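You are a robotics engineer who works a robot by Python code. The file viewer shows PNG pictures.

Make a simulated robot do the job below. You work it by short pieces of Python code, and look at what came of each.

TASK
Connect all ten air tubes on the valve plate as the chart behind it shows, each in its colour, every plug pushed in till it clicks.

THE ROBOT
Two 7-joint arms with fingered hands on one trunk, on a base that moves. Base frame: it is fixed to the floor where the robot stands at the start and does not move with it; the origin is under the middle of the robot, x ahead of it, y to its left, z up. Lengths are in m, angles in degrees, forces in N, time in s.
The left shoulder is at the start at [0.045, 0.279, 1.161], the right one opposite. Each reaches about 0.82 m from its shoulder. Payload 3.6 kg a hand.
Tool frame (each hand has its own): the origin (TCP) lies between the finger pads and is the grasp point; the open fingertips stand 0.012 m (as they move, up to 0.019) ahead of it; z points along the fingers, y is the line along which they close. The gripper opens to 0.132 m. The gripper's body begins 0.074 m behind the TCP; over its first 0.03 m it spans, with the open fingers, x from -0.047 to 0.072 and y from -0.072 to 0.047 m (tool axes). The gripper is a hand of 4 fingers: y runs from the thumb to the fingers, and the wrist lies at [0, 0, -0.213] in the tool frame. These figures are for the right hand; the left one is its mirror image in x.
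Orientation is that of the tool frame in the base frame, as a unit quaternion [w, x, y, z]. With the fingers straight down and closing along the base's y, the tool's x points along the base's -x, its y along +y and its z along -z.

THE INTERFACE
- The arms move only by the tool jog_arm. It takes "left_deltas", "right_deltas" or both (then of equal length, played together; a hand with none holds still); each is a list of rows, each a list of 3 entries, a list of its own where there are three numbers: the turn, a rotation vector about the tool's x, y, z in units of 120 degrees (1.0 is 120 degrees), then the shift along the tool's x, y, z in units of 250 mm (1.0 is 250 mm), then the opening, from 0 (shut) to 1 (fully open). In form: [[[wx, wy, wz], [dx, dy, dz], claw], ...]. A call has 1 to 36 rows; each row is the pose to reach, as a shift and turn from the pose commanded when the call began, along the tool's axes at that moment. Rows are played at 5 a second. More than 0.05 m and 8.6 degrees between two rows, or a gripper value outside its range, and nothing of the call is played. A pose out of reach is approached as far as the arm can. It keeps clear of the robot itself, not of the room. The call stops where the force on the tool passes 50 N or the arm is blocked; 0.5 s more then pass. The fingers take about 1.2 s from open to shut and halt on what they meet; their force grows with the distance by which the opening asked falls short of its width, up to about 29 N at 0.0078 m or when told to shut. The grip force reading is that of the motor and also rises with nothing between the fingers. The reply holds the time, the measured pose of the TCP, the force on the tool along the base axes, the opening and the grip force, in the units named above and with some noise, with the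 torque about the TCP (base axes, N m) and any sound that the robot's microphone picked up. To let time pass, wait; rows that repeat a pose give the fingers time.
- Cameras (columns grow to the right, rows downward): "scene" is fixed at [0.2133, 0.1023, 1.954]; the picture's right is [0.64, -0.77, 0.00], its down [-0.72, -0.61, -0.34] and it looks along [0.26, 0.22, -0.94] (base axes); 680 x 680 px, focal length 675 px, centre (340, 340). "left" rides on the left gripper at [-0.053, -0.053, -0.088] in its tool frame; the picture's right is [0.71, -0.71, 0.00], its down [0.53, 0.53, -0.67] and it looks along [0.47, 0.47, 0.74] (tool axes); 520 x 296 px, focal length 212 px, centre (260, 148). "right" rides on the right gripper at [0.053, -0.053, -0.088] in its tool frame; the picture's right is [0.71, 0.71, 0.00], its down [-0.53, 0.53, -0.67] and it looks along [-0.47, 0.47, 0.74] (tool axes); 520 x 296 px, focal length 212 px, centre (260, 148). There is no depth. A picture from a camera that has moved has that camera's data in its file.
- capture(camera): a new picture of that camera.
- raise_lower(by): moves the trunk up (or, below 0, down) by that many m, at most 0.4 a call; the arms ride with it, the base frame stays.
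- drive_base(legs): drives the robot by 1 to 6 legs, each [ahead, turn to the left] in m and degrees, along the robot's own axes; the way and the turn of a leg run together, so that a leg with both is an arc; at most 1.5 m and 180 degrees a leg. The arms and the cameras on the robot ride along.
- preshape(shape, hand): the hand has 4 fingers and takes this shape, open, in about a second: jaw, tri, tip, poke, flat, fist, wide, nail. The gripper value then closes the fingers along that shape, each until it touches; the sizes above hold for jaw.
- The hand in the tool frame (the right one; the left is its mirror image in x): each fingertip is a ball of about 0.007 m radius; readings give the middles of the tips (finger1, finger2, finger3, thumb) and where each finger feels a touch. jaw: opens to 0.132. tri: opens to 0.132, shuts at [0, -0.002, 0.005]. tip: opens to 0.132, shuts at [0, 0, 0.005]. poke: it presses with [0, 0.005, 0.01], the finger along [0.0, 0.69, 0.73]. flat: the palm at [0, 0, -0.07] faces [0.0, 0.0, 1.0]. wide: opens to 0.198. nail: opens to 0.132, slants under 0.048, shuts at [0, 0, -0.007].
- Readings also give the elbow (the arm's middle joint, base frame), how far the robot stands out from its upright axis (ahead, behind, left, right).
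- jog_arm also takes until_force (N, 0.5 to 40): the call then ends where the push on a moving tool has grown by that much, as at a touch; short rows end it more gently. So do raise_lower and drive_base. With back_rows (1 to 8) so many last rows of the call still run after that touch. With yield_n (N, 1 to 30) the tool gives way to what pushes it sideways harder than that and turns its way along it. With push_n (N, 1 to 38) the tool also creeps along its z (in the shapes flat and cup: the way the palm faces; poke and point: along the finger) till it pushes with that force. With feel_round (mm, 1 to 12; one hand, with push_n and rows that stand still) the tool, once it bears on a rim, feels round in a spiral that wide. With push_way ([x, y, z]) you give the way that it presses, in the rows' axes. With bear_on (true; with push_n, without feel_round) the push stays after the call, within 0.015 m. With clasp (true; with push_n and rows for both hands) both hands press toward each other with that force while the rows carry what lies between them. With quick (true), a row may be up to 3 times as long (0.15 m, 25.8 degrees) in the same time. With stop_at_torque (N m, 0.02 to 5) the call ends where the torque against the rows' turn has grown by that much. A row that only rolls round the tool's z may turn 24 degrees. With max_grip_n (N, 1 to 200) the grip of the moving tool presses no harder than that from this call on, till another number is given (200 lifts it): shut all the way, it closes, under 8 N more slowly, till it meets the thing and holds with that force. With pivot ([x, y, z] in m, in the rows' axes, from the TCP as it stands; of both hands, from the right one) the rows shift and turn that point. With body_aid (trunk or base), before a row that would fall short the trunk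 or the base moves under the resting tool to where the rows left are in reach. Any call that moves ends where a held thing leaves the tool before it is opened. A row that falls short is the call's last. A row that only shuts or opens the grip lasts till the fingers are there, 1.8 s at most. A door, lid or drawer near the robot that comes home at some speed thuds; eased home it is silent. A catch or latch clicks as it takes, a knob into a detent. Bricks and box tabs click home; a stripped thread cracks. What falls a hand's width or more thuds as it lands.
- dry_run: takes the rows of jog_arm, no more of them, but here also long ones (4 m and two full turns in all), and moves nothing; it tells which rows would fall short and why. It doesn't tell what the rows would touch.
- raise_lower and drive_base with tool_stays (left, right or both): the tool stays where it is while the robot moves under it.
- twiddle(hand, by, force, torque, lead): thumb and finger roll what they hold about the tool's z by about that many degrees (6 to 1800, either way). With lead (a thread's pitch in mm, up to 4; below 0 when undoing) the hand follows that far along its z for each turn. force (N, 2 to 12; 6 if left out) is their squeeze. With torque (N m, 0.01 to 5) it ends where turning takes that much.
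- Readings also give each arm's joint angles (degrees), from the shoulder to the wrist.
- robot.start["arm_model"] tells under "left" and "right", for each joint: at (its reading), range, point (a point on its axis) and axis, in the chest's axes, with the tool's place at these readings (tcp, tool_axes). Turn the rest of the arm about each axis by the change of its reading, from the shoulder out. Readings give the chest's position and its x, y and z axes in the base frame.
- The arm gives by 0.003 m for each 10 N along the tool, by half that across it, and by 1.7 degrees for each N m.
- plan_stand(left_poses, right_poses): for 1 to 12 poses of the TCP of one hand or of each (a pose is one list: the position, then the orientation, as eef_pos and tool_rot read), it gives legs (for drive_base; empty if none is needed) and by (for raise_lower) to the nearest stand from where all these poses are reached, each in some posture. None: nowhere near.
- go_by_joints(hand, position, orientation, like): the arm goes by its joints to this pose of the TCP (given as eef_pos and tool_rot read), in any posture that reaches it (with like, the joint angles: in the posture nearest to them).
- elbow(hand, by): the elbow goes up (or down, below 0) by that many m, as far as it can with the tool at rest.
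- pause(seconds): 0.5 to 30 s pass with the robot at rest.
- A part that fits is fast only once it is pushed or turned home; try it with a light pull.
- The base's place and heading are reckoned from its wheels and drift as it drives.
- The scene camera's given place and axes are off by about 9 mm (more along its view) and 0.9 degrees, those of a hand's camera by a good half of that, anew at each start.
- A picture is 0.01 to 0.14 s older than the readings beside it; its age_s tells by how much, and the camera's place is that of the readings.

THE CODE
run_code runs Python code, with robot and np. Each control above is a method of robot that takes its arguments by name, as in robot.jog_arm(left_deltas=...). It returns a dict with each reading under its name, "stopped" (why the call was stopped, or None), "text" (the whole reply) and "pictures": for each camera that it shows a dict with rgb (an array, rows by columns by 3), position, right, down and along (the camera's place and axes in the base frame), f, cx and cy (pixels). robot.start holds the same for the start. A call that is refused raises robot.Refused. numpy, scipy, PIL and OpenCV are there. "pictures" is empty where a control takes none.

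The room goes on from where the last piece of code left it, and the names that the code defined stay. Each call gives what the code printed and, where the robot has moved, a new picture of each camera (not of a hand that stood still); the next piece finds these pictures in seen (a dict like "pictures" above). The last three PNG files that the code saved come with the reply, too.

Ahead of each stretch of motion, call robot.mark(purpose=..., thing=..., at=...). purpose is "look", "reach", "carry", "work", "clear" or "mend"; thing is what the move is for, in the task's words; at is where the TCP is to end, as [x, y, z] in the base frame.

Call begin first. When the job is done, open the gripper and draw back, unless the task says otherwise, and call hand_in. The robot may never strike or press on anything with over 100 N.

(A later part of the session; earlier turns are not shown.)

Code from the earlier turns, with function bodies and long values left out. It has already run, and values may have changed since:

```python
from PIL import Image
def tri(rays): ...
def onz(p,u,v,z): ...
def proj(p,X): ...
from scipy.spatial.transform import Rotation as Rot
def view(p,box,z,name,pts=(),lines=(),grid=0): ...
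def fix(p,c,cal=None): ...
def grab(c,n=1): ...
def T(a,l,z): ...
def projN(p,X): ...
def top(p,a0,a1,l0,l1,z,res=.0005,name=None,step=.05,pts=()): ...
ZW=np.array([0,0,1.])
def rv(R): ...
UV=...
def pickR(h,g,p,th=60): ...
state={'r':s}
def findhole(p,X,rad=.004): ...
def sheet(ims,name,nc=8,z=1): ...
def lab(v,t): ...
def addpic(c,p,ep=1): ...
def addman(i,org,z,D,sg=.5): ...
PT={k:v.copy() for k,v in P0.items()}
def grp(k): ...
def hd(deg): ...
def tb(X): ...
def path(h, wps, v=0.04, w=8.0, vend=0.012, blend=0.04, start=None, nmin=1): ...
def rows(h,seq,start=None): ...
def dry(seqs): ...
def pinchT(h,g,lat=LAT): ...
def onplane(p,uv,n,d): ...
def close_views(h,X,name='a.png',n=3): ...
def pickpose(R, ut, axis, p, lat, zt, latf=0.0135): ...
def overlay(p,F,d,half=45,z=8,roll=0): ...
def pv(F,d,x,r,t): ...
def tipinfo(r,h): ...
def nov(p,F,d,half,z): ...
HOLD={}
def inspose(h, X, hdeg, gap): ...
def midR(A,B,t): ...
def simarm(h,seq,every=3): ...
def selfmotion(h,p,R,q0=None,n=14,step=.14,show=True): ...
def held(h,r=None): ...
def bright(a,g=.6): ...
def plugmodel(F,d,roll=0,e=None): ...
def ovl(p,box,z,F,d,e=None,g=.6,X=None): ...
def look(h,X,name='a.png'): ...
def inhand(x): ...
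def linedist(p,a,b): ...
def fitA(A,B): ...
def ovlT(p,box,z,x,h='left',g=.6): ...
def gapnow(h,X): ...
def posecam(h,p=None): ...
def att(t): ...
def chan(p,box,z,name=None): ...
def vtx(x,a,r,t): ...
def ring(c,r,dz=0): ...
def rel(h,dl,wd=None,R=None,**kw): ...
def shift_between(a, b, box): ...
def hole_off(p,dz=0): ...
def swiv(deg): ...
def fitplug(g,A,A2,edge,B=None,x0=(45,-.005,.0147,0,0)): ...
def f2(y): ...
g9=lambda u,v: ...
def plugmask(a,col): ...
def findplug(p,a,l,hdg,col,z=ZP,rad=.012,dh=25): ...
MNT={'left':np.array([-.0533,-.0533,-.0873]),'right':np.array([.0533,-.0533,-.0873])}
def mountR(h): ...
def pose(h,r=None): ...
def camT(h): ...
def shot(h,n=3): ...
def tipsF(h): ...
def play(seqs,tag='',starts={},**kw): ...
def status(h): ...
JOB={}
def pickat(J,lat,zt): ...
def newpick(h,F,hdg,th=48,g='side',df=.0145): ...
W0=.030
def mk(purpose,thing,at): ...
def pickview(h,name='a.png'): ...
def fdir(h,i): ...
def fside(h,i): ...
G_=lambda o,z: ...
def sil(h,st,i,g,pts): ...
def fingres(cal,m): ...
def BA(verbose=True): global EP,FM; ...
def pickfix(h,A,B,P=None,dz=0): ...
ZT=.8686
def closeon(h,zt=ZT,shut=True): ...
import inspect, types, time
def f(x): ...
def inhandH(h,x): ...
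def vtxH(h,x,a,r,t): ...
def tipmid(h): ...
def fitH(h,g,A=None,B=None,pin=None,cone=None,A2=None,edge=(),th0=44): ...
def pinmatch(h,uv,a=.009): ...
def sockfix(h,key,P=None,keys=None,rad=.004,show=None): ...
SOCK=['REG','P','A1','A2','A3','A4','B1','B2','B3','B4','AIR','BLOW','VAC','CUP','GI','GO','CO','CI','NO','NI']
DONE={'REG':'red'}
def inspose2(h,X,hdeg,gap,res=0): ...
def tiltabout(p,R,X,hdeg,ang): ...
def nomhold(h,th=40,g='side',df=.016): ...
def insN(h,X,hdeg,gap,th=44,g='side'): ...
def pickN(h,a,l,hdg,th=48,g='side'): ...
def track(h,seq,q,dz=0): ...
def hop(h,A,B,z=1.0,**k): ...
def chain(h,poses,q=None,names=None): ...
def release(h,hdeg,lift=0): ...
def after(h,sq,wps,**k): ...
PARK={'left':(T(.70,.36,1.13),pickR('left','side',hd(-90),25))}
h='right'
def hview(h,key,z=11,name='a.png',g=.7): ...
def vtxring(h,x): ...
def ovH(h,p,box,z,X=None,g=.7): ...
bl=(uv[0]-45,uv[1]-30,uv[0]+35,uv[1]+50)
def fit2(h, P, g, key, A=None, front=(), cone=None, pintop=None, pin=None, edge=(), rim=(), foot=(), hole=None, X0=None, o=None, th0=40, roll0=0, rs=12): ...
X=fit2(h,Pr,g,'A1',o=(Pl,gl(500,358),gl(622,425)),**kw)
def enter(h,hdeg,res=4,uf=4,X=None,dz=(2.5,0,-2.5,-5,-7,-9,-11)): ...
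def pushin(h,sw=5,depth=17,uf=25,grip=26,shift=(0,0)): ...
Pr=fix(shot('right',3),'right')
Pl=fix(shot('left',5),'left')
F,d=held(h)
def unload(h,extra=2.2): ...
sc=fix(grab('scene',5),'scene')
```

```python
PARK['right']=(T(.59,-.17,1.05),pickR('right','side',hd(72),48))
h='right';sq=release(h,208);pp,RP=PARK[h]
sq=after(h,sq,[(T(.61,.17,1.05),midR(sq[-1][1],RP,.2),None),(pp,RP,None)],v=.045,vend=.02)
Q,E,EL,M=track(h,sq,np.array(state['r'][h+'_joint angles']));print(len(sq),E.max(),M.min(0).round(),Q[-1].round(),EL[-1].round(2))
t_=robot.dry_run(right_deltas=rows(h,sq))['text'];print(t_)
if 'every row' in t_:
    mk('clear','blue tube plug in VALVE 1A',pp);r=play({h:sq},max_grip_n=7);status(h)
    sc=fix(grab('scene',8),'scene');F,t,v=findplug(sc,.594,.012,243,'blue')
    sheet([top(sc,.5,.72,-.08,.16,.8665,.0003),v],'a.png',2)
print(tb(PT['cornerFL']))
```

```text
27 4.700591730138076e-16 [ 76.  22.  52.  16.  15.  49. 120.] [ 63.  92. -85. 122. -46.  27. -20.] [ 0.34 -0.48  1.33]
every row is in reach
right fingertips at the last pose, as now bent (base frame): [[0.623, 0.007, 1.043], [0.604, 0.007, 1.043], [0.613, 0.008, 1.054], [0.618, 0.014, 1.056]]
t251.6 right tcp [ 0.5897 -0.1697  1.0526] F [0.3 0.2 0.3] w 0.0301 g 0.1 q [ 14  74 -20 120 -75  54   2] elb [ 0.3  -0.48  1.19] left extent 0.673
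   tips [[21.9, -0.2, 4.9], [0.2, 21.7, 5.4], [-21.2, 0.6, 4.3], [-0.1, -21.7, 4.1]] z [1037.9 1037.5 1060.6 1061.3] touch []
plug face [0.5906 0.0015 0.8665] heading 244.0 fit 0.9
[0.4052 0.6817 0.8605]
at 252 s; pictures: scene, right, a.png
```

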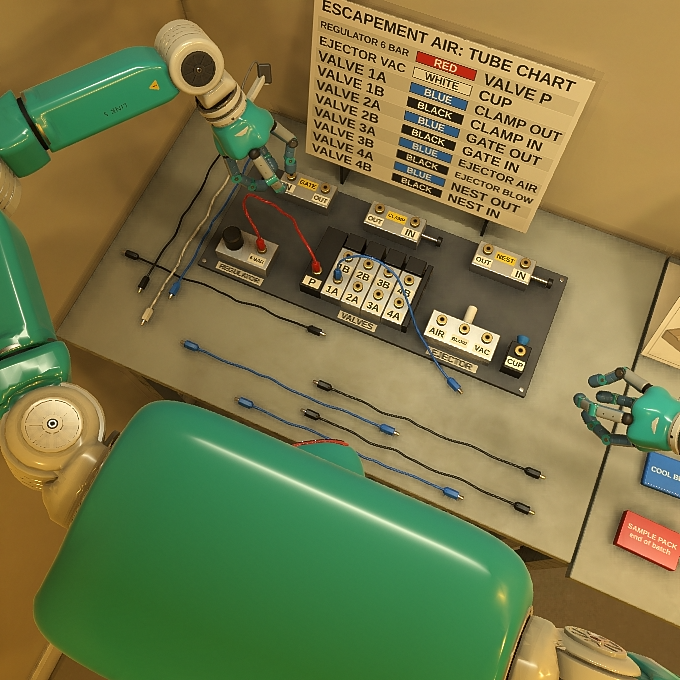

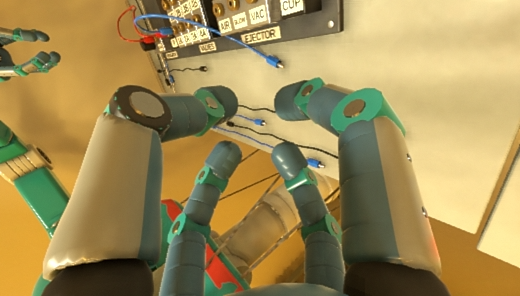

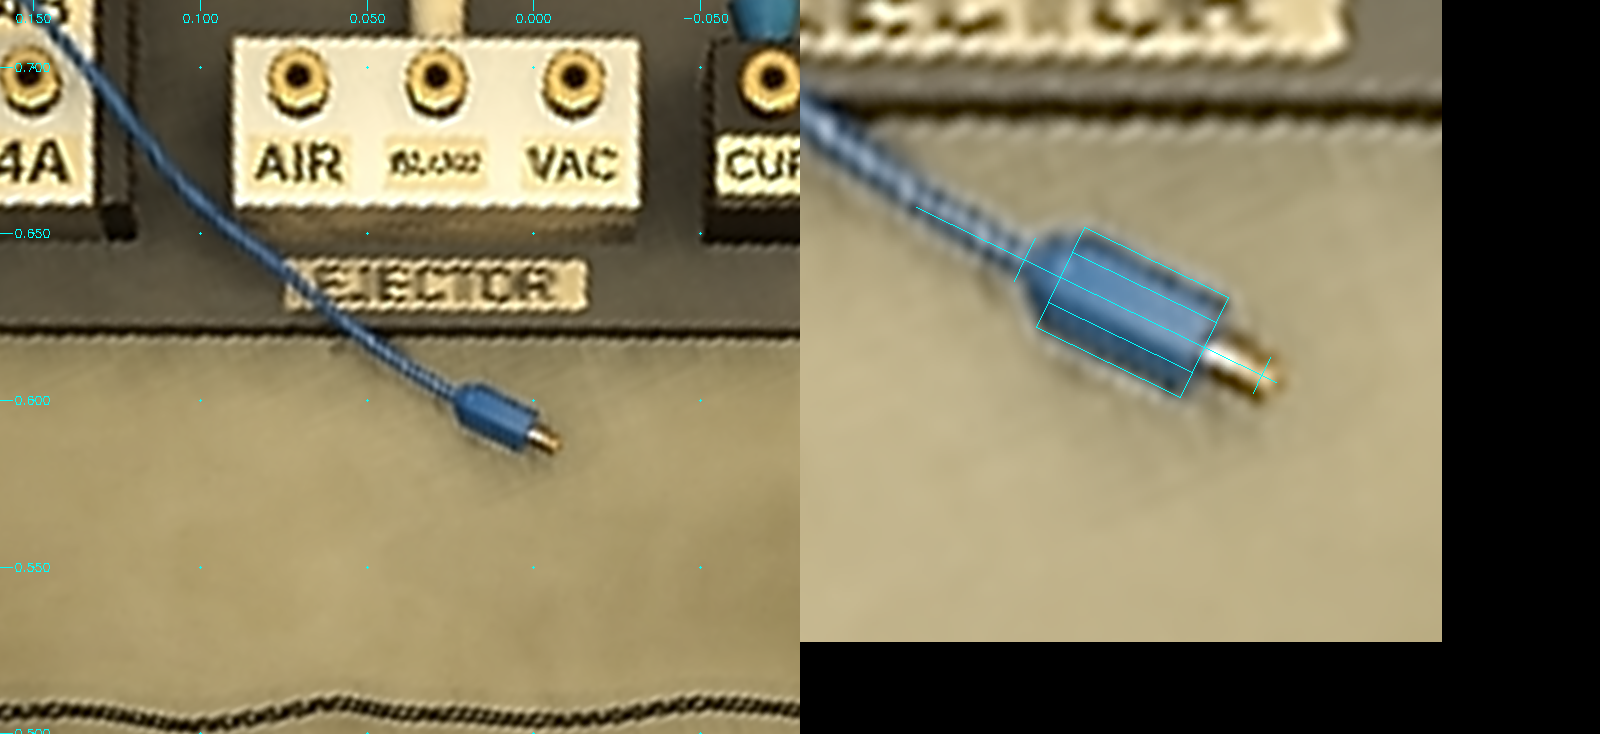

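```python
Pr=fix(shot('right',10),'right')
view(dict(rgb=bright(np.asarray(Pr['rgb']),.7)),(230,0,400,130),9,'a.png')
uv=proj(sc,T(.622,-.103,.866)).astype(int);bs=(uv[0]-25,uv[1]-25,uv[0]+25,uv[1]+15);print(bs)
view(dict(rgb=bright(np.asarray(sc['rgb']),.7)),bs,16,'b.png')
```

```text
(np.int64(499), np.int64(371), np.int64(549), np.int64(411))
at 252 s; pictures: a.png, b.png
```

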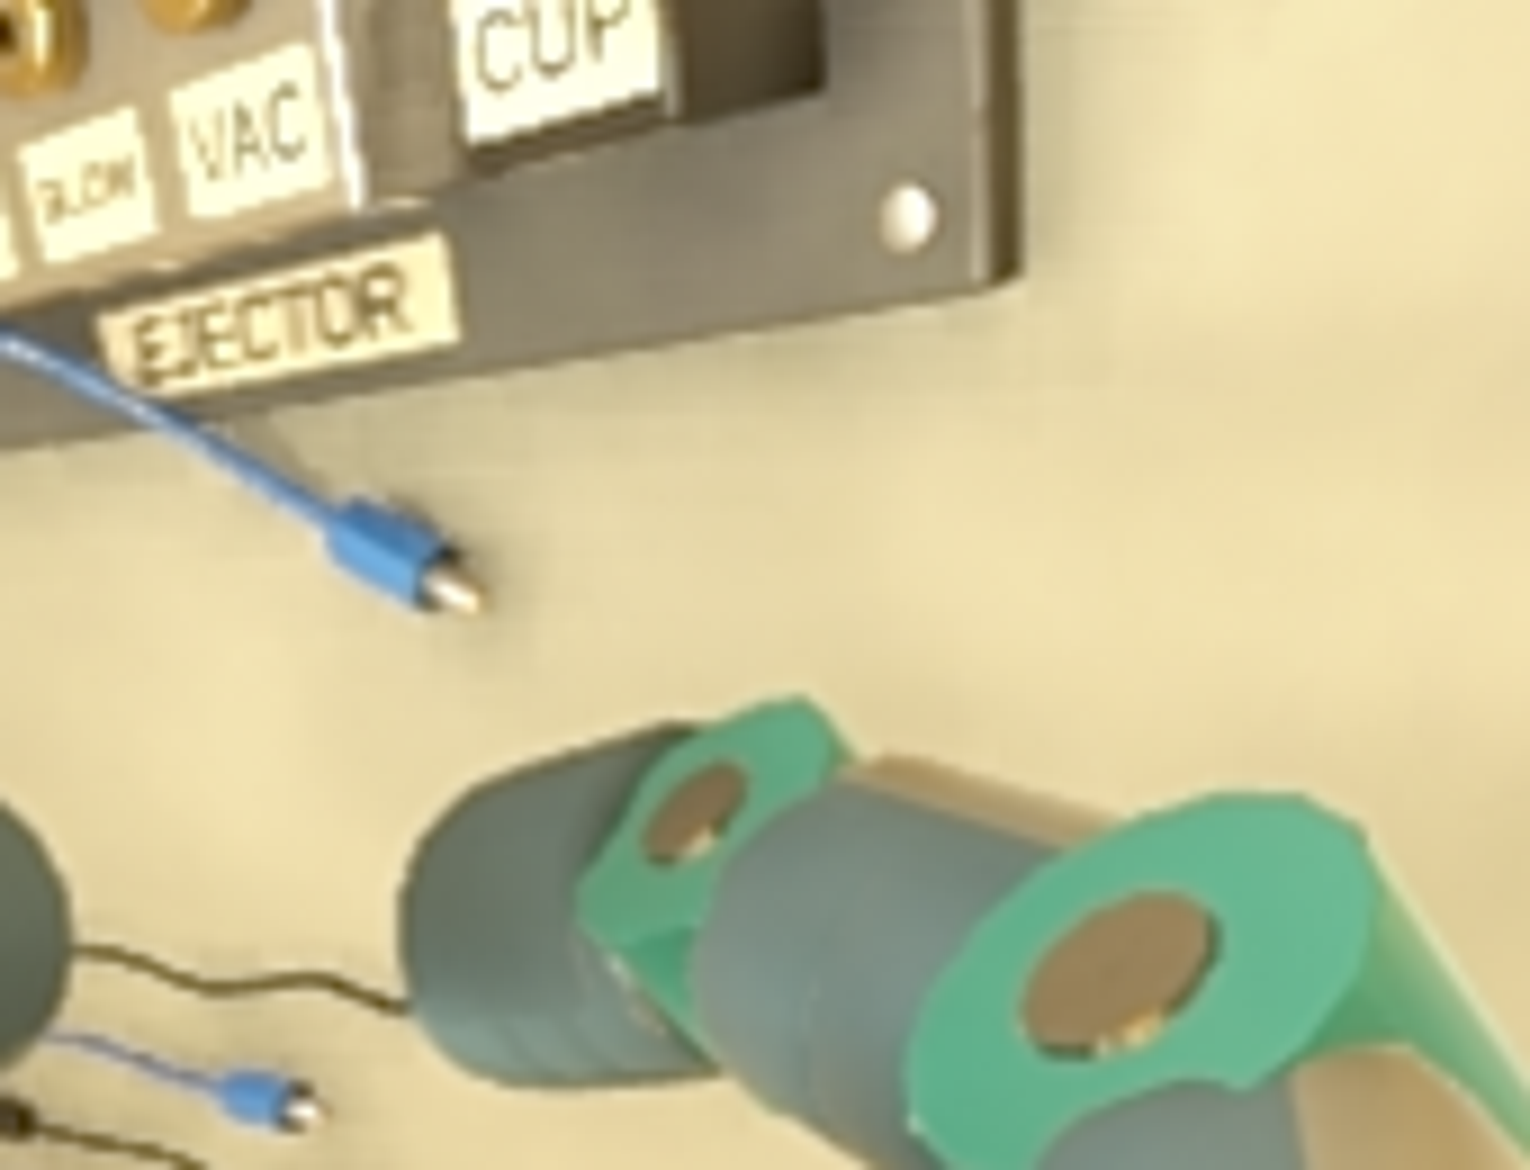

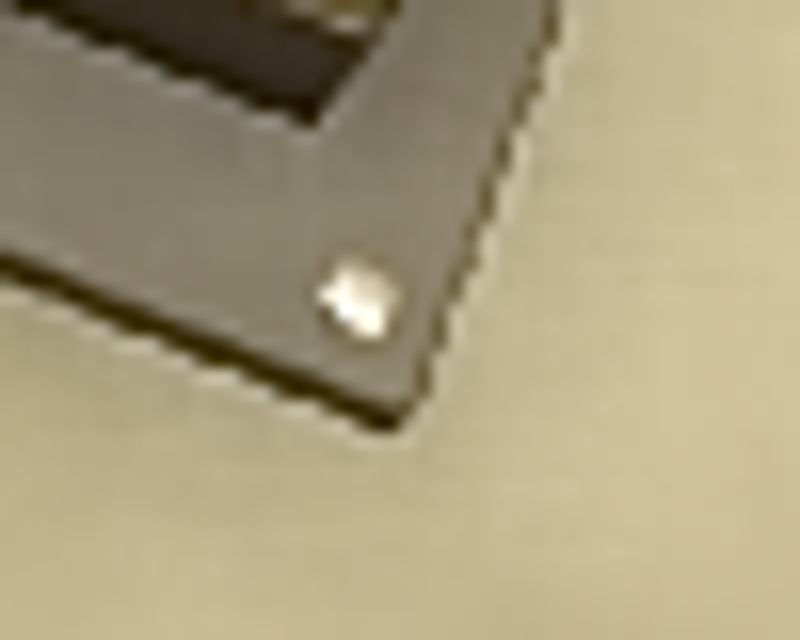

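```python
g=G_((230,0),9)
Xb=onz(Pr,*g(1022,276),.8605)
zz=np.arange(.86,.875,.0005);e=[np.linalg.norm(proj(Pr,np.r_[Xb[:2],z])-g(985,288)) for z in zz];print('plate corner',tb(Xb),'top z',zz[np.argmin(e)],min(e))
c=camT('right');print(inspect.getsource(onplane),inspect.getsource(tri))
for nm,q,y in[('distal',(695,812),-.0075),('middle',(1120,975),-.0085)]:
    o=c['position'];uv=g(*q);dv=c['along']+c['right']*(uv[0]-260)/212+c['down']*(uv[1]-148)/212;X_=o+dv*(y-o[1])/dv[1];print(nm,(X_*1000).round(1))
for nm,pts,y in[('distal rim',[(800,698),(580,895),(850,770)],-.0075),('middle rim',[(1300,795),(1365,840),(910,1060),(1240,1085)],-.0085)]:
  for q in pts:
    o=c['position'];uv=g(*q);dv=c['along']+c['right']*(uv[0]-260)/212+c['down']*(uv[1]-148)/212;X_=o+dv*(y-o[1])/dv[1];print(nm,(X_*1000).round(1))
uv=proj(Pr,F).astype(int);b2=(uv[0]-25,uv[1]-20,uv[0]+20,uv[1]+18)
Image.fromarray(ovl(Pr,b2,20,F,hd(t),g=.8)).save('a.png')
```

```text
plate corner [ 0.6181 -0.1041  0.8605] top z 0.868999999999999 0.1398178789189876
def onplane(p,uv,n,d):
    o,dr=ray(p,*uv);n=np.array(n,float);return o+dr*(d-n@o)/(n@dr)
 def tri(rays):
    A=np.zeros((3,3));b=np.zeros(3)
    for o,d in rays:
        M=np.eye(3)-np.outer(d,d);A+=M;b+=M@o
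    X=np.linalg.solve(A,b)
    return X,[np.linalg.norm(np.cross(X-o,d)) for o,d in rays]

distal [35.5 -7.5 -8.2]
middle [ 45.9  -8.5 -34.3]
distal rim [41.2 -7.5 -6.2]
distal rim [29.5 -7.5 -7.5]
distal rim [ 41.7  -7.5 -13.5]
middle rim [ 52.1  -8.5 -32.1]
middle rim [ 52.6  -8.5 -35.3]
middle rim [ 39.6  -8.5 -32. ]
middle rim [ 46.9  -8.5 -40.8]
at 252 s; pictures: a.png
```

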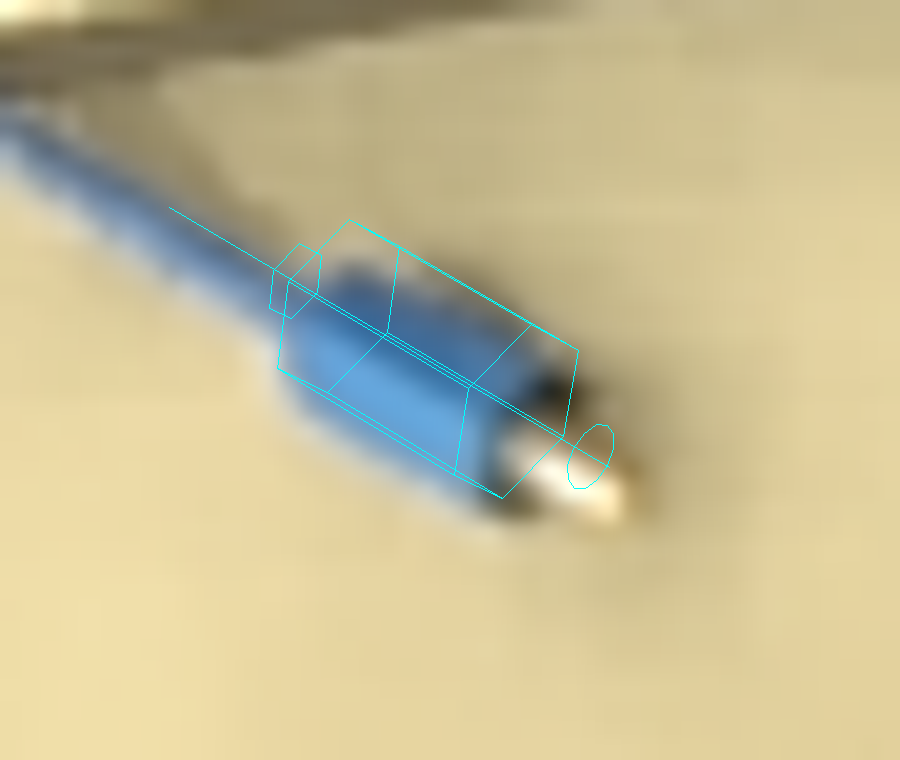

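```python
BOX={'plate':(.621,.86,-.104,.515,.8685),'ejector':(.646,.696,-.032,.09,.8985),'cup':(.646,.696,-.086,-.05,.8985),'valve':(.646,.775,.12,.32,.8985),'reg':(.645,.70,.385,.48,.8985),'table':(.40,1.,-.25,.69,.8605),
 'gate':(.80,.855,.335,.445,.8985),'clamp':(.80,.855,.16,.268,.8985),'nest':(.80,.855,-.045,.063,.8985)}
def handsph(h,p,R,rts):
    S=[];sx=1 if h=='right' else -1
    for k,(dv,rt) in enumerate(zip([(sx,0),(0,1),(-sx,0),(0,-1)],rts)):
        e=rt-.0219;J_=[(rt,.0045,.007),(.0355+.8*e,-.0082+.15*e,.0088),(.046+.5*e,-.034-.2*e,.0095),(.031,-.078,.011)]
        for i in range(3):
            for t in np.linspace(0,1,5)[:-1 if i<2 else None]:
                r_,z,ra=np.array(J_[i])*(1-t)+np.array(J_[i+1])*t;S.append((f'f{k+1}.{i+t:.1f}',p+R@[dv[0]*r_,dv[1]*r_,z],ra))
    S+=[('palm',p+R@[0,0,z],ra) for z,ra in[(-.10,.044),(-.14,.035),(-.213,.045)]]+[('cam',p+R@(MNT[h]+[0,0,-.005]),.02)]
    return S
def clearance(h,p,R,rts,extra=(),n=4,skip=()):
    out={}
    for nm,X,ra in handsph(h,p,R,rts):
        x=tb(X);D={b:np.linalg.norm([max(v[0]-x[0],0,x[0]-v[1]),max(v[2]-x[1],0,x[1]-v[3]),max(x[2]-v[4],0)])-ra for b,v in BOX.items()}
        for k in SOCK:
            if k in skip:continue
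            s_=tb(PT[k]);top_=s_[2]+(.024 if k in DONE else 0);D[k]=np.hypot(max(np.linalg.norm((x-s_)[:2])-.008,0),max(x[2]-top_,0))-ra
        D['knob']=np.hypot(max(np.hypot(x[0]-.665,x[1]-.45)-.016,0),max(x[2]-.946,0))-ra;D['chart']=.885-x[0]-ra if 0<x[1]+ra and x[1]-ra<.42 else 1;D['wall']=.69-x[1]-ra
        for k,A,B,rr in extra:
            t=np.clip((X-A)@(B-A)/((B-A)@(B-A)),0,1);D[k]=np.linalg.norm(X-A-t*(B-A))-rr-ra
        for b,v in D.items():
            if b not in out or v<out[b][0]:out[b]=(v,nm)
    return [(b,round(float(v*1000),1),nm) for b,(v,nm) in sorted(out.items(),key=lambda z:z[1][0])[:n]]
def newpick(h,F,hdg,th=48,g='side',df=.016,yaw=0,roll=0):
    p=hd(hdg);R=Rot.from_rotvec(np.radians(roll)*hd(hdg+yaw)).as_matrix()@pickR(h,g,hd(hdg+yaw),th)
    old=JOB.get(h,{});J=dict(h=h,F=F,p=p,hdg=hdg,th=th,g=g,df=df,R=R,yaw=yaw,roll=roll);JOB[h]=J
    for k in('P','box','thing'):
        if k in old:J[k]=old[k]
    return J
def repick(h,F,hdg):
    J=JOB[h];return newpick(h,F,hdg,J['th'],J['g'],J['df'],J['yaw']+(J['hdg']-hdg if J['yaw'] else 0),J['roll'])
def pickat(J,lat,zt):
    R=J['R'];u=UV[J['h'],J['g']];w=np.cross(ZW,u);ax=J['F']-J['p']*J['df'];m=R@(-.0103*u+[0,0,.0045]);dn=abs((R@w)[2])
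    t=R@(-lat*u+[0,0,.005]);hz=zt+dn*.0103-ax[2];nrm=np.cross(R@w,J['p']);nrm/=nrm[2]
    return np.r_[(ax+nrm*hz*.8-m)[:2],zt+dn*lat-t[2]]
h='left'
for th,yaw,roll in[(48,0,0),(43,14,13),(43,14,-13),(43,10,-15),(45,18,-13),(40,14,-10)]:
    J=newpick(h,F,t,th,'side',.015,yaw,roll)
    print(th,yaw,roll,'open',clearance(h,pickat(J,.0155,.8684),J['R'],[.022]*4,n=3),'shut',clearance(h,pickat(J,.0106,.8684),J['R'],[.0145,.0145,.007,.007],n=3))
```

```text
48 0 0 open [('ejector', -9.8, 'f1.2.2'), ('plate', -7.3, 'f1.1.0'), ('table', 0.7, 'f1.1.0')] shut [('ejector', -8.8, 'f1.2.5'), ('plate', -7.0, 'f1.1.0'), ('table', 1.0, 'f1.1.0')]
43 14 13 open [('table', -0.1, 'f2.1.0'), ('plate', 2.0, 'f1.0.5'), ('ejector', 3.0, 'f1.2.0')] shut [('table', 0.1, 'f2.1.0'), ('plate', 1.7, 'f1.1.0'), ('ejector', 6.3, 'f1.2.0')]
43 14 -13 open [('plate', -8.1, 'f1.1.0'), ('ejector', -5.5, 'f1.2.5'), ('table', -0.1, 'f1.1.0')] shut [('plate', -7.9, 'f1.1.0'), ('ejector', -5.0, 'f1.2.5'), ('table', 0.1, 'f1.1.0')]
43 10 -15 open [('ejector', -8.7, 'f1.2.2'), ('plate', -8.4, 'f1.1.0'), ('table', -0.4, 'f1.1.0')] shut [('ejector', -9.0, 'f1.2.5'), ('plate', -8.3, 'f1.1.0'), ('table', -0.3, 'f1.1.0')]
45 18 -13 open [('plate', -8.6, 'f1.1.0'), ('ejector', -2.8, 'f1.2.5'), ('table', -0.6, 'f1.1.0')] shut [('plate', -8.5, 'f1.1.0'), ('ejector', -1.6, 'f1.2.5'), ('table', -0.5, 'f1.1.0')]
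40 14 -10 open [('plate', -6.8, 'f1.0.8'), ('ejector', -4.4, 'f1.2.2'), ('table', 1.2, 'f1.0.0')] shut [('plate', -6.4, 'f1.1.0'), ('ejector', -2.8, 'f1.2.5'), ('table', 1.6, 'f1.0.0')]
at 252 s; pictures: none, as the robot has not moved
```

```python
def go(h,sq,purpose,thing,**kw):
    Q,E,EL,M=track(h,sq,np.array(state['r'][h+'_joint angles']));print('rows',len(sq),'err',E.max().round(4),'margins',M.min(0).round(),'elbow l',EL[:,1].min().round(3),EL[:,1].max().round(3))
    k=sq if len(sq)<=36 else [sq[int(round(i))] for i in np.linspace(0,len(sq)-1,36)]
    t_=robot.dry_run(**{h+'_deltas':rows(h,k)})['text']
    if 'every row' not in t_:print(t_);return None
    if h=='left' and EL[:,1].max()>.615:print('elbow too near the wall');return None
    mk(purpose,thing,sq[-1][0]);r=play({h:sq},**kw);status(h);return r
J=newpick(h,F,t,41,'side',.015,14,12)
pr=pickat(J,.0155,ZT+.005);p0,R0=pose(h)
sq=path(h,[(T(.625,.10,1.06),midR(R0,J['R'],.75),W0),(pr+T(-.004,-.003,.05),J['R'],W0),(pr,J['R'],W0)])
r=go(h,sq,'reach','blue tube, second plug',max_grip_n=7)
if r:pickview(h)
```

```text
rows 15 err 0.0 margins [ 91.  45.  65.  38.  57.  43. 154.] elbow l 0.42 0.6
t255.1 left tcp [0.5949 0.0105 0.8891] F [ 0.2  0.  -0.2] w 0.0302 g 0.0 q [  64   22  -88   86 -102   29   12] elb [0.52 0.41 1.16] left extent 0.482
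   tips [[-22.4, -0.5, 4.6], [0.0, 22.2, 4.8], [21.5, -0.4, 4.0], [-0.2, -20.2, 4.8]] z [879.1 872.3 893.1 897.6] touch []
at 255 s; pictures: scene, left, a.png
```

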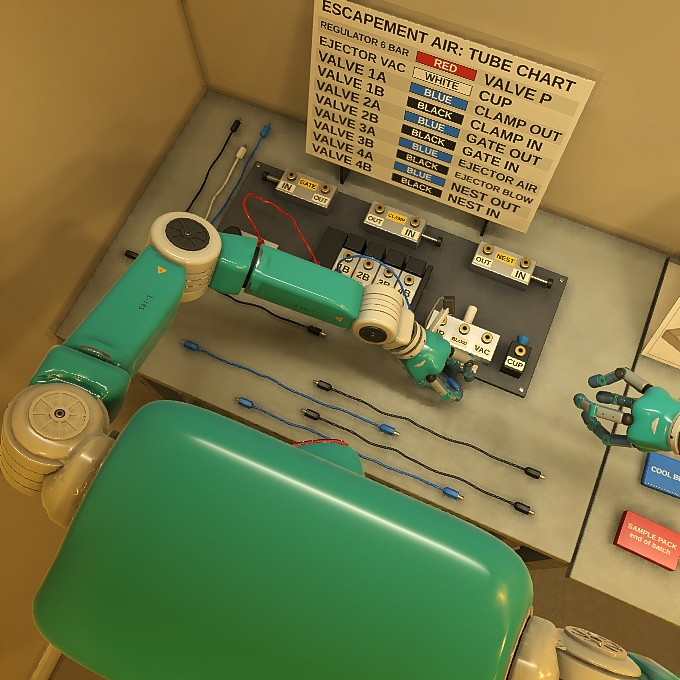

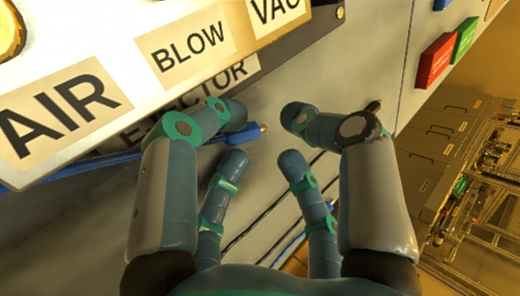

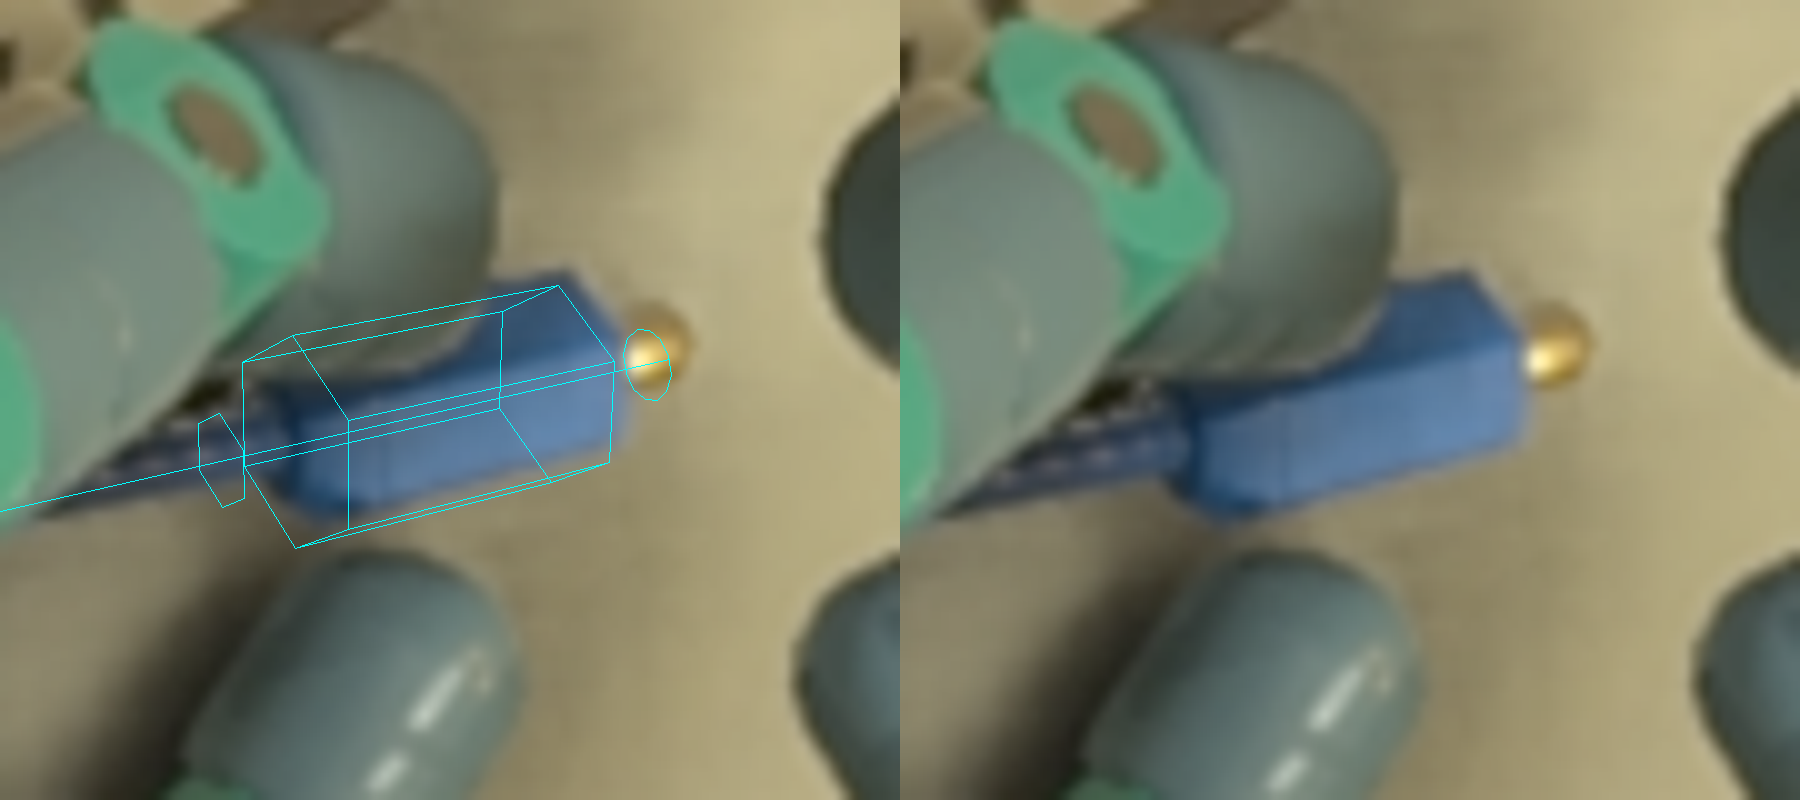

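```python
F1,t1=pickfix(h,(380,503),(628,442))
print(tb(F1),t1)
Pr=fix(shot('right',8),'right');uv=proj(Pr,F1).astype(int);b2=(uv[0]-30,uv[1]-25,uv[0]+20,uv[1]+20)
tips=tipsF('left')
im=view(dict(rgb=bright(np.asarray(Pr['rgb']),.7)),b2,18,None,lines=[projN(Pr,np.array(l))[0] for l in plugmodel(F1,hd(t1))]+[[proj(Pr,tp)+.007*212/projN(Pr,tp)[1]*np.array([np.cos(a_),np.sin(a_)]) for a_ in np.linspace(0,6.3,24)] for tp in tips])
sheet([im,view(dict(rgb=bright(np.asarray(Pr['rgb']),.7)),b2,18,None)],'a.png',2)
```

```text
axial 2.0 far -1.0 yaw -0.7 [-0.4  0.   0.5 -0.  -0.1]
[ 0.5906 -0.0007  0.8665] 243.3035672684707
at 255 s; pictures: a.png
```

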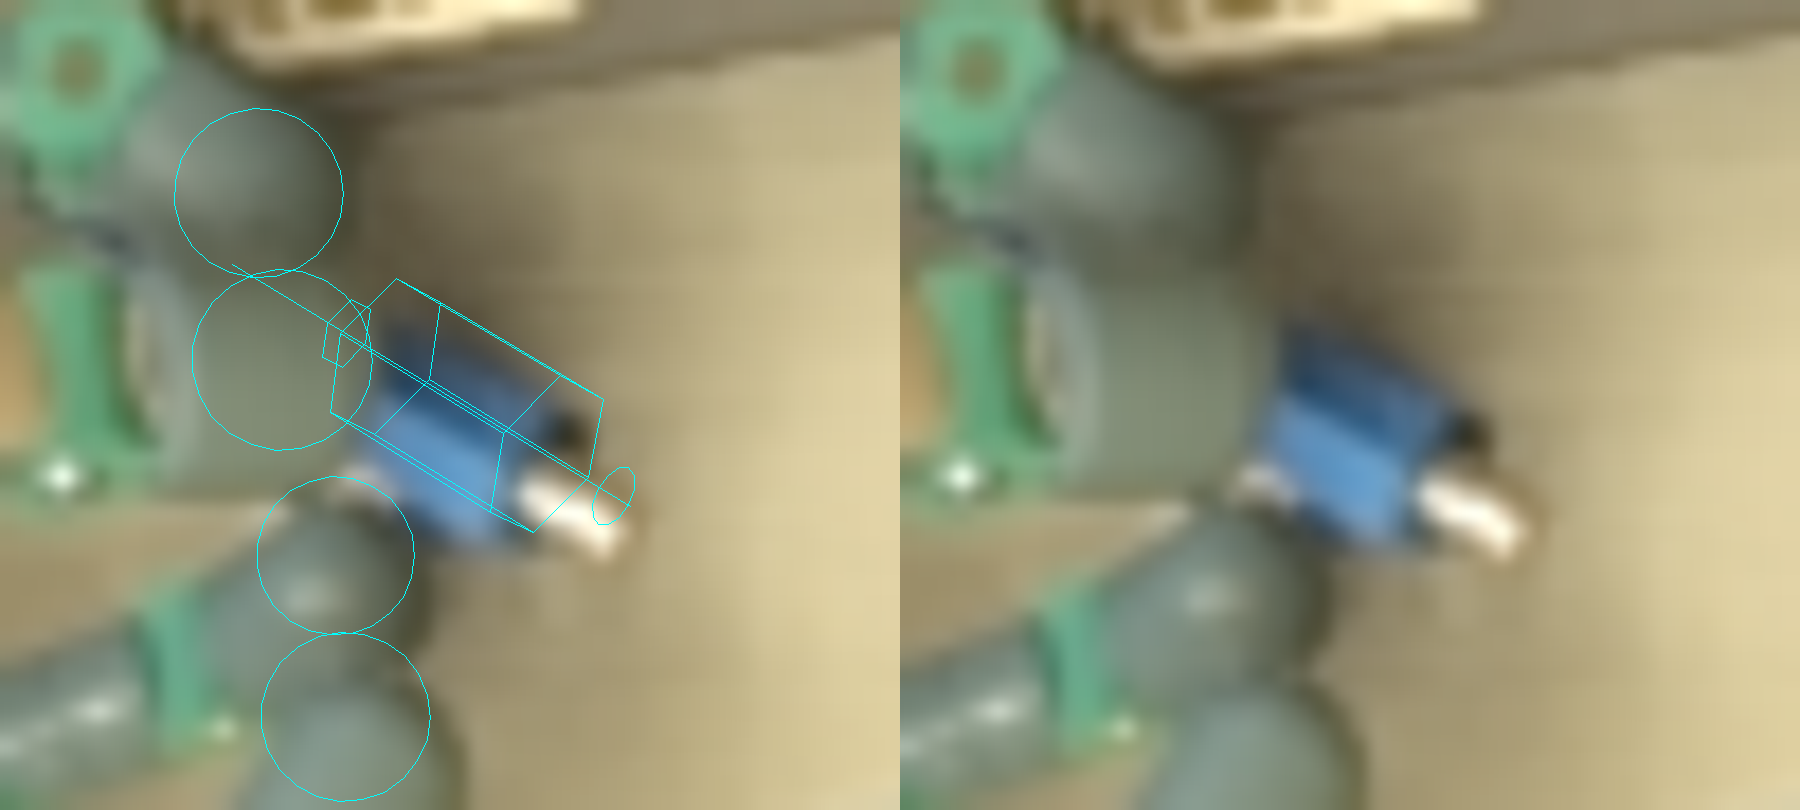

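```python
J=repick(h,(F1*.6+J['F']*.4),243.5)
mk('reach','blue tube, second plug',pickat(J,.0106,ZT))
r=closeon(h,.8684);status(h)
def gview(h,th):
    HOLD[h]=nomhold(h,th,JOB[h]['g']);HOLD[h]['x'][4]=0;P=fix(shot(h,4),h);bx=(215,90,305,170)
    sheet([ovH(h,P,bx,10),view(dict(rgb=bright(np.asarray(P['rgb']),.7)),bx,10,None)],'a.png',2)
gview(h,41)
```

```text
t259.5 left tcp [0.5929 0.0098 0.887 ] F [-0.9  2.2  8.6] w 0.0 g 6.8 q [  64   22  -88   86 -104   29   13] elb [0.52 0.41 1.15] left extent 0.481
   tips [[-7.3, -0.3, 5.8], [0.3, 4.7, 4.9], [7.4, 0.1, 7.1], [-0.2, -5.7, 6.9]] z [880.6 880.6 884.  885.3] touch []
at 259 s; pictures: scene, left, a.png
```

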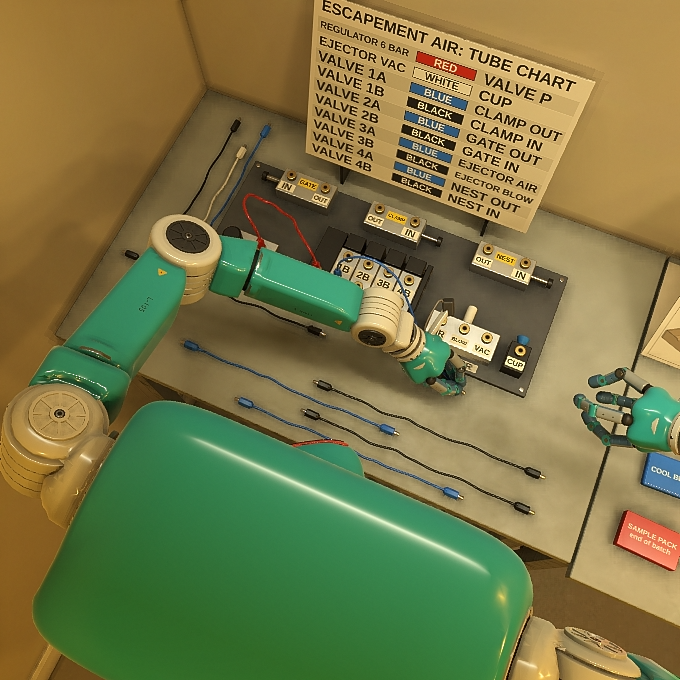

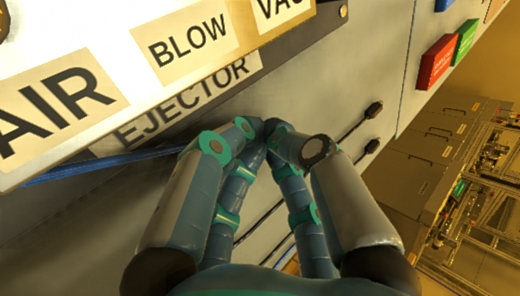

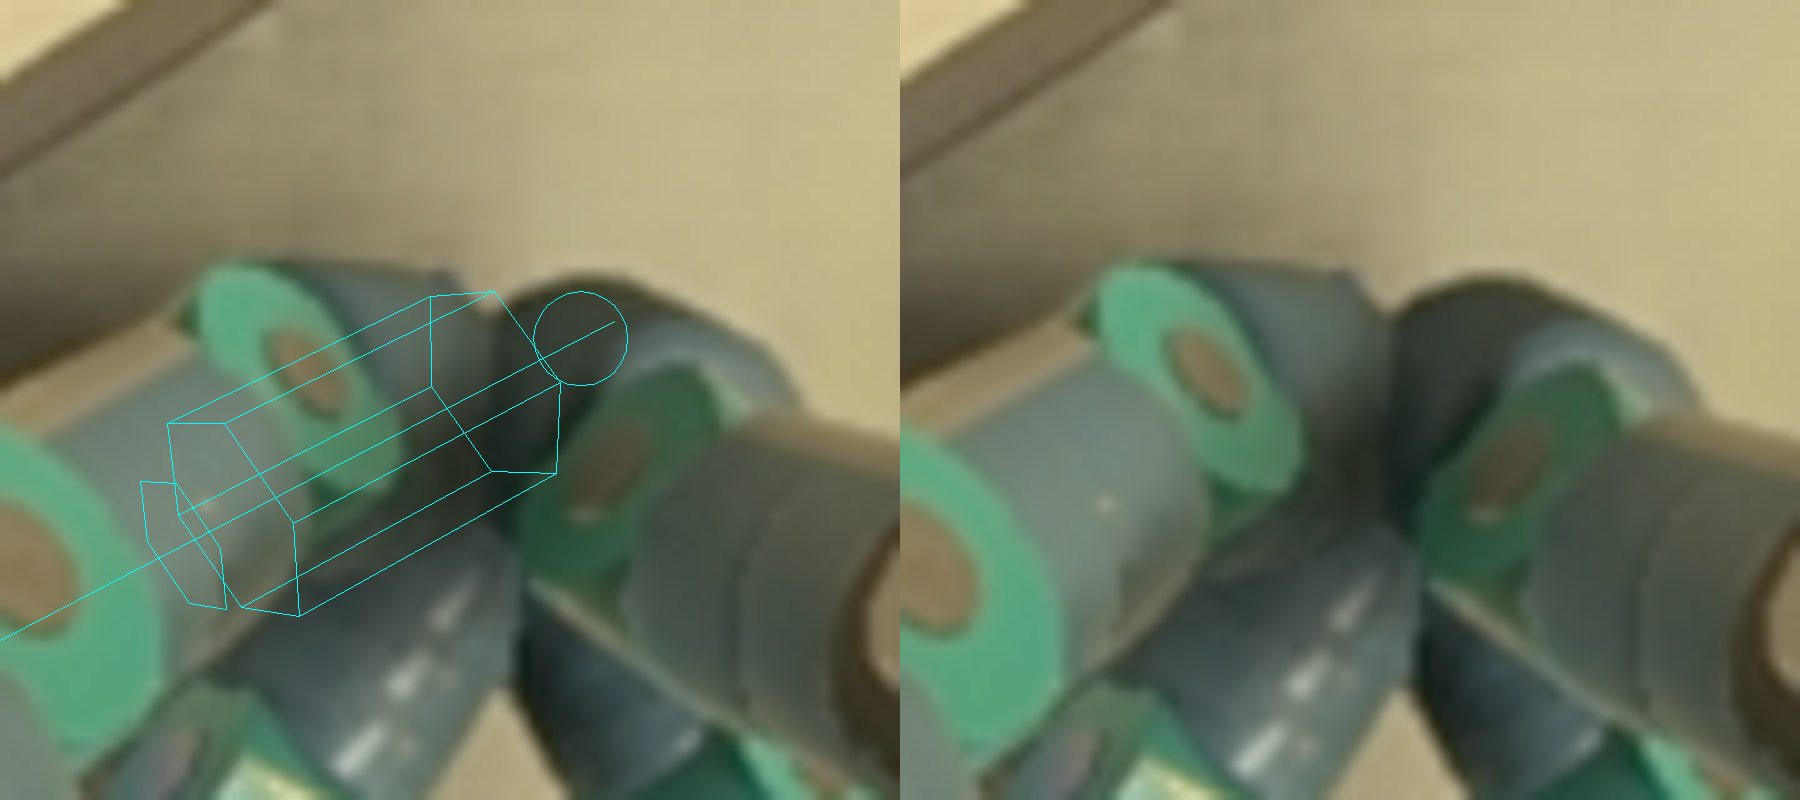

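```python
r=state['r'];Fv=tb(np.array(r.get('left_mean force',r['left_wrist_force'])));Tq=tb(np.array(r['left_torque']));print(Fv,Tq,r['left_wrist_force'])
Fv=tb(np.array(r['left_wrist_force']))
p0,R0=pose(h);x0=np.cross(Fv,Tq)/(Fv@Fv)
for z in(.8985,.906,.93):
    x=tb(p0)+x0;x=x+Fv*(z-x[2])/Fv[2];print('contact at',x.round(3),'tool',(R0.T@(T(*x)-p0)).round(3))
print('camera',tb(p0+R0@MNT[h]).round(3),'commanded',tb(pickat(J,.0106,.8684)))
sc=fix(grab('scene',6),'scene');Pr=fix(shot('right',6),'right')
sheet([view(sc,(390,280,510,410),7,None),view(Pr,(190,0,320,110),7,None)],'a.png',2)
```

```text
[-0.9018  2.2348  8.57  ] [0. 0. 0.] [-0.3, 0.6, 7.3]
contact at [0.593 0.011 0.898] tool [ 0.003 -0.006 -0.009]
contact at [0.593 0.012 0.906] tool [ 0.005 -0.01  -0.015]
contact at [0.592 0.014 0.93 ] tool [ 0.012 -0.023 -0.034]
camera [0.663 0.054 0.967] commanded [0.5936 0.0096 0.8811]
at 259 s; pictures: a.png
```

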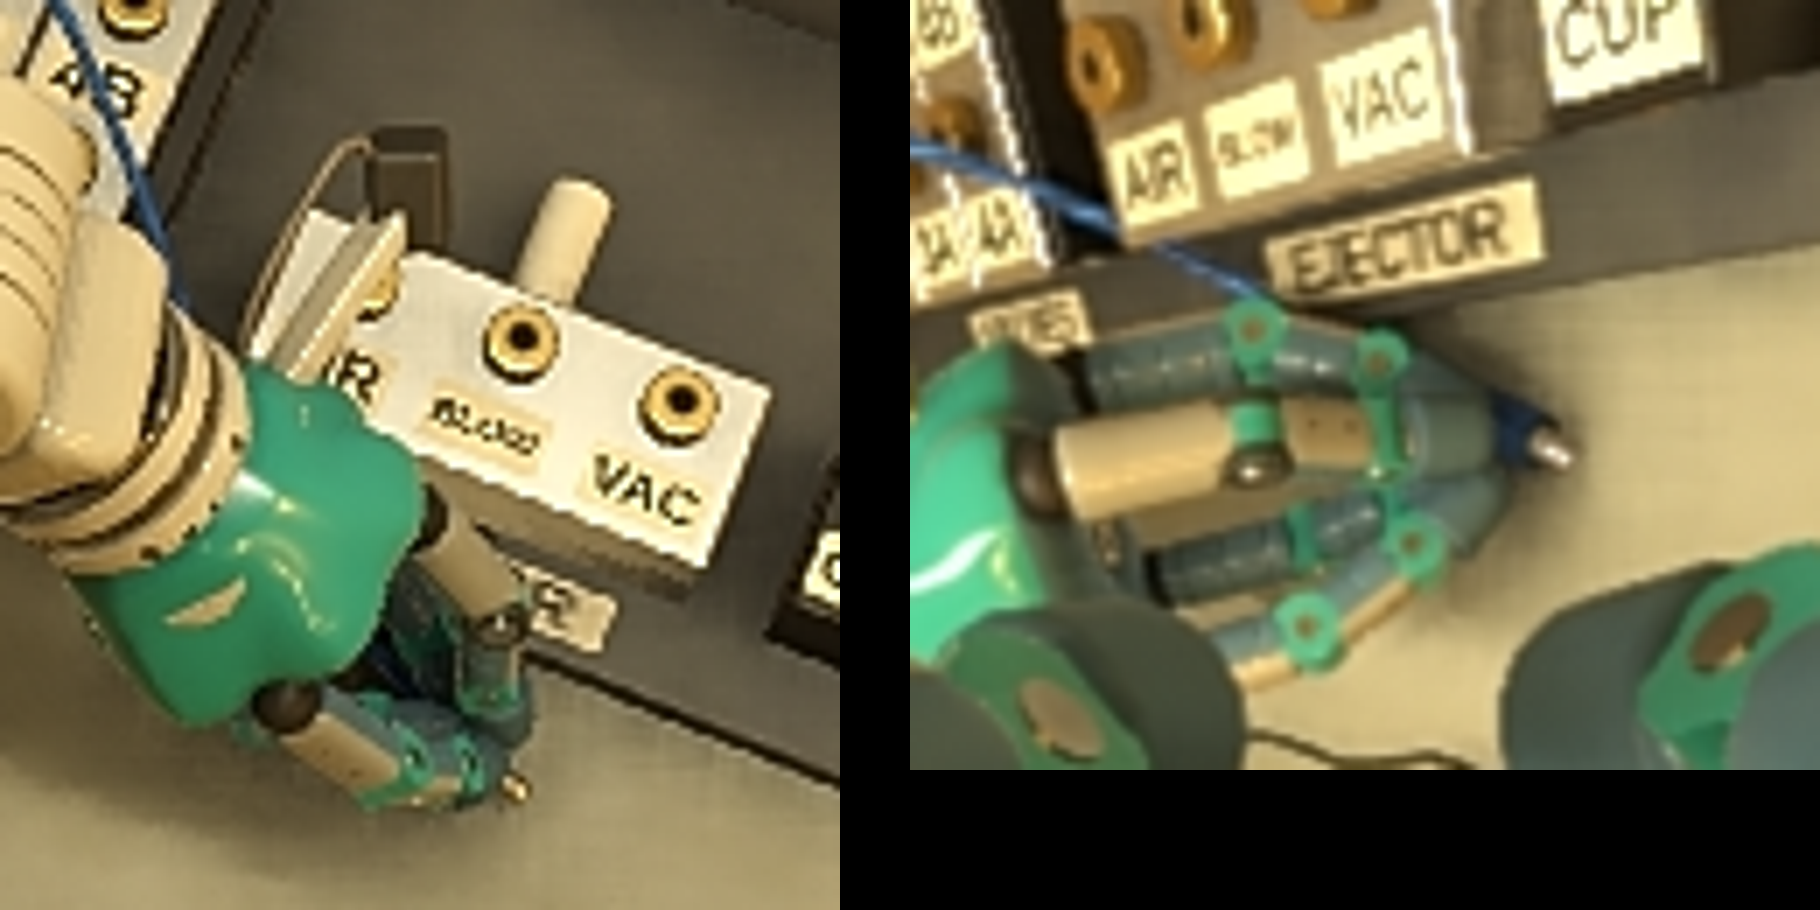

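```python
p0,R0=pose(h);dv=hd(192)*.031
mk('mend','blue tube, second plug',p0+dv)
sq=[(p0+dv*f_+[0,0,.0015],R0,0) for f_ in(.1,.27,.48,.7,.88,1.)]
r=play({h:sq});status(h)
sc=fix(grab('scene',4),'scene');Pr=fix(shot('right',4),'right')
sheet([view(sc,(390,300,510,430),7,None),view(Pr,(190,10,320,120),7,None)],'a.png',2)
```

```text
t261.1 left tcp [0.5607 0.003  0.8833] F [-0.1 -0.2 -0.3] w 0.0 g 6.8 q [  61   22  -88   92 -116   31   24] elb [0.51 0.42 1.14] left extent 0.48
   tips [[-6.7, 0.6, 5.1], [0.3, 4.7, 4.9], [7.4, 0.1, 7.1], [-0.2, -5.7, 6.9]] z [877.1 877.  880.3 881.6] touch []
at 261 s; pictures: scene, left, a.png
```

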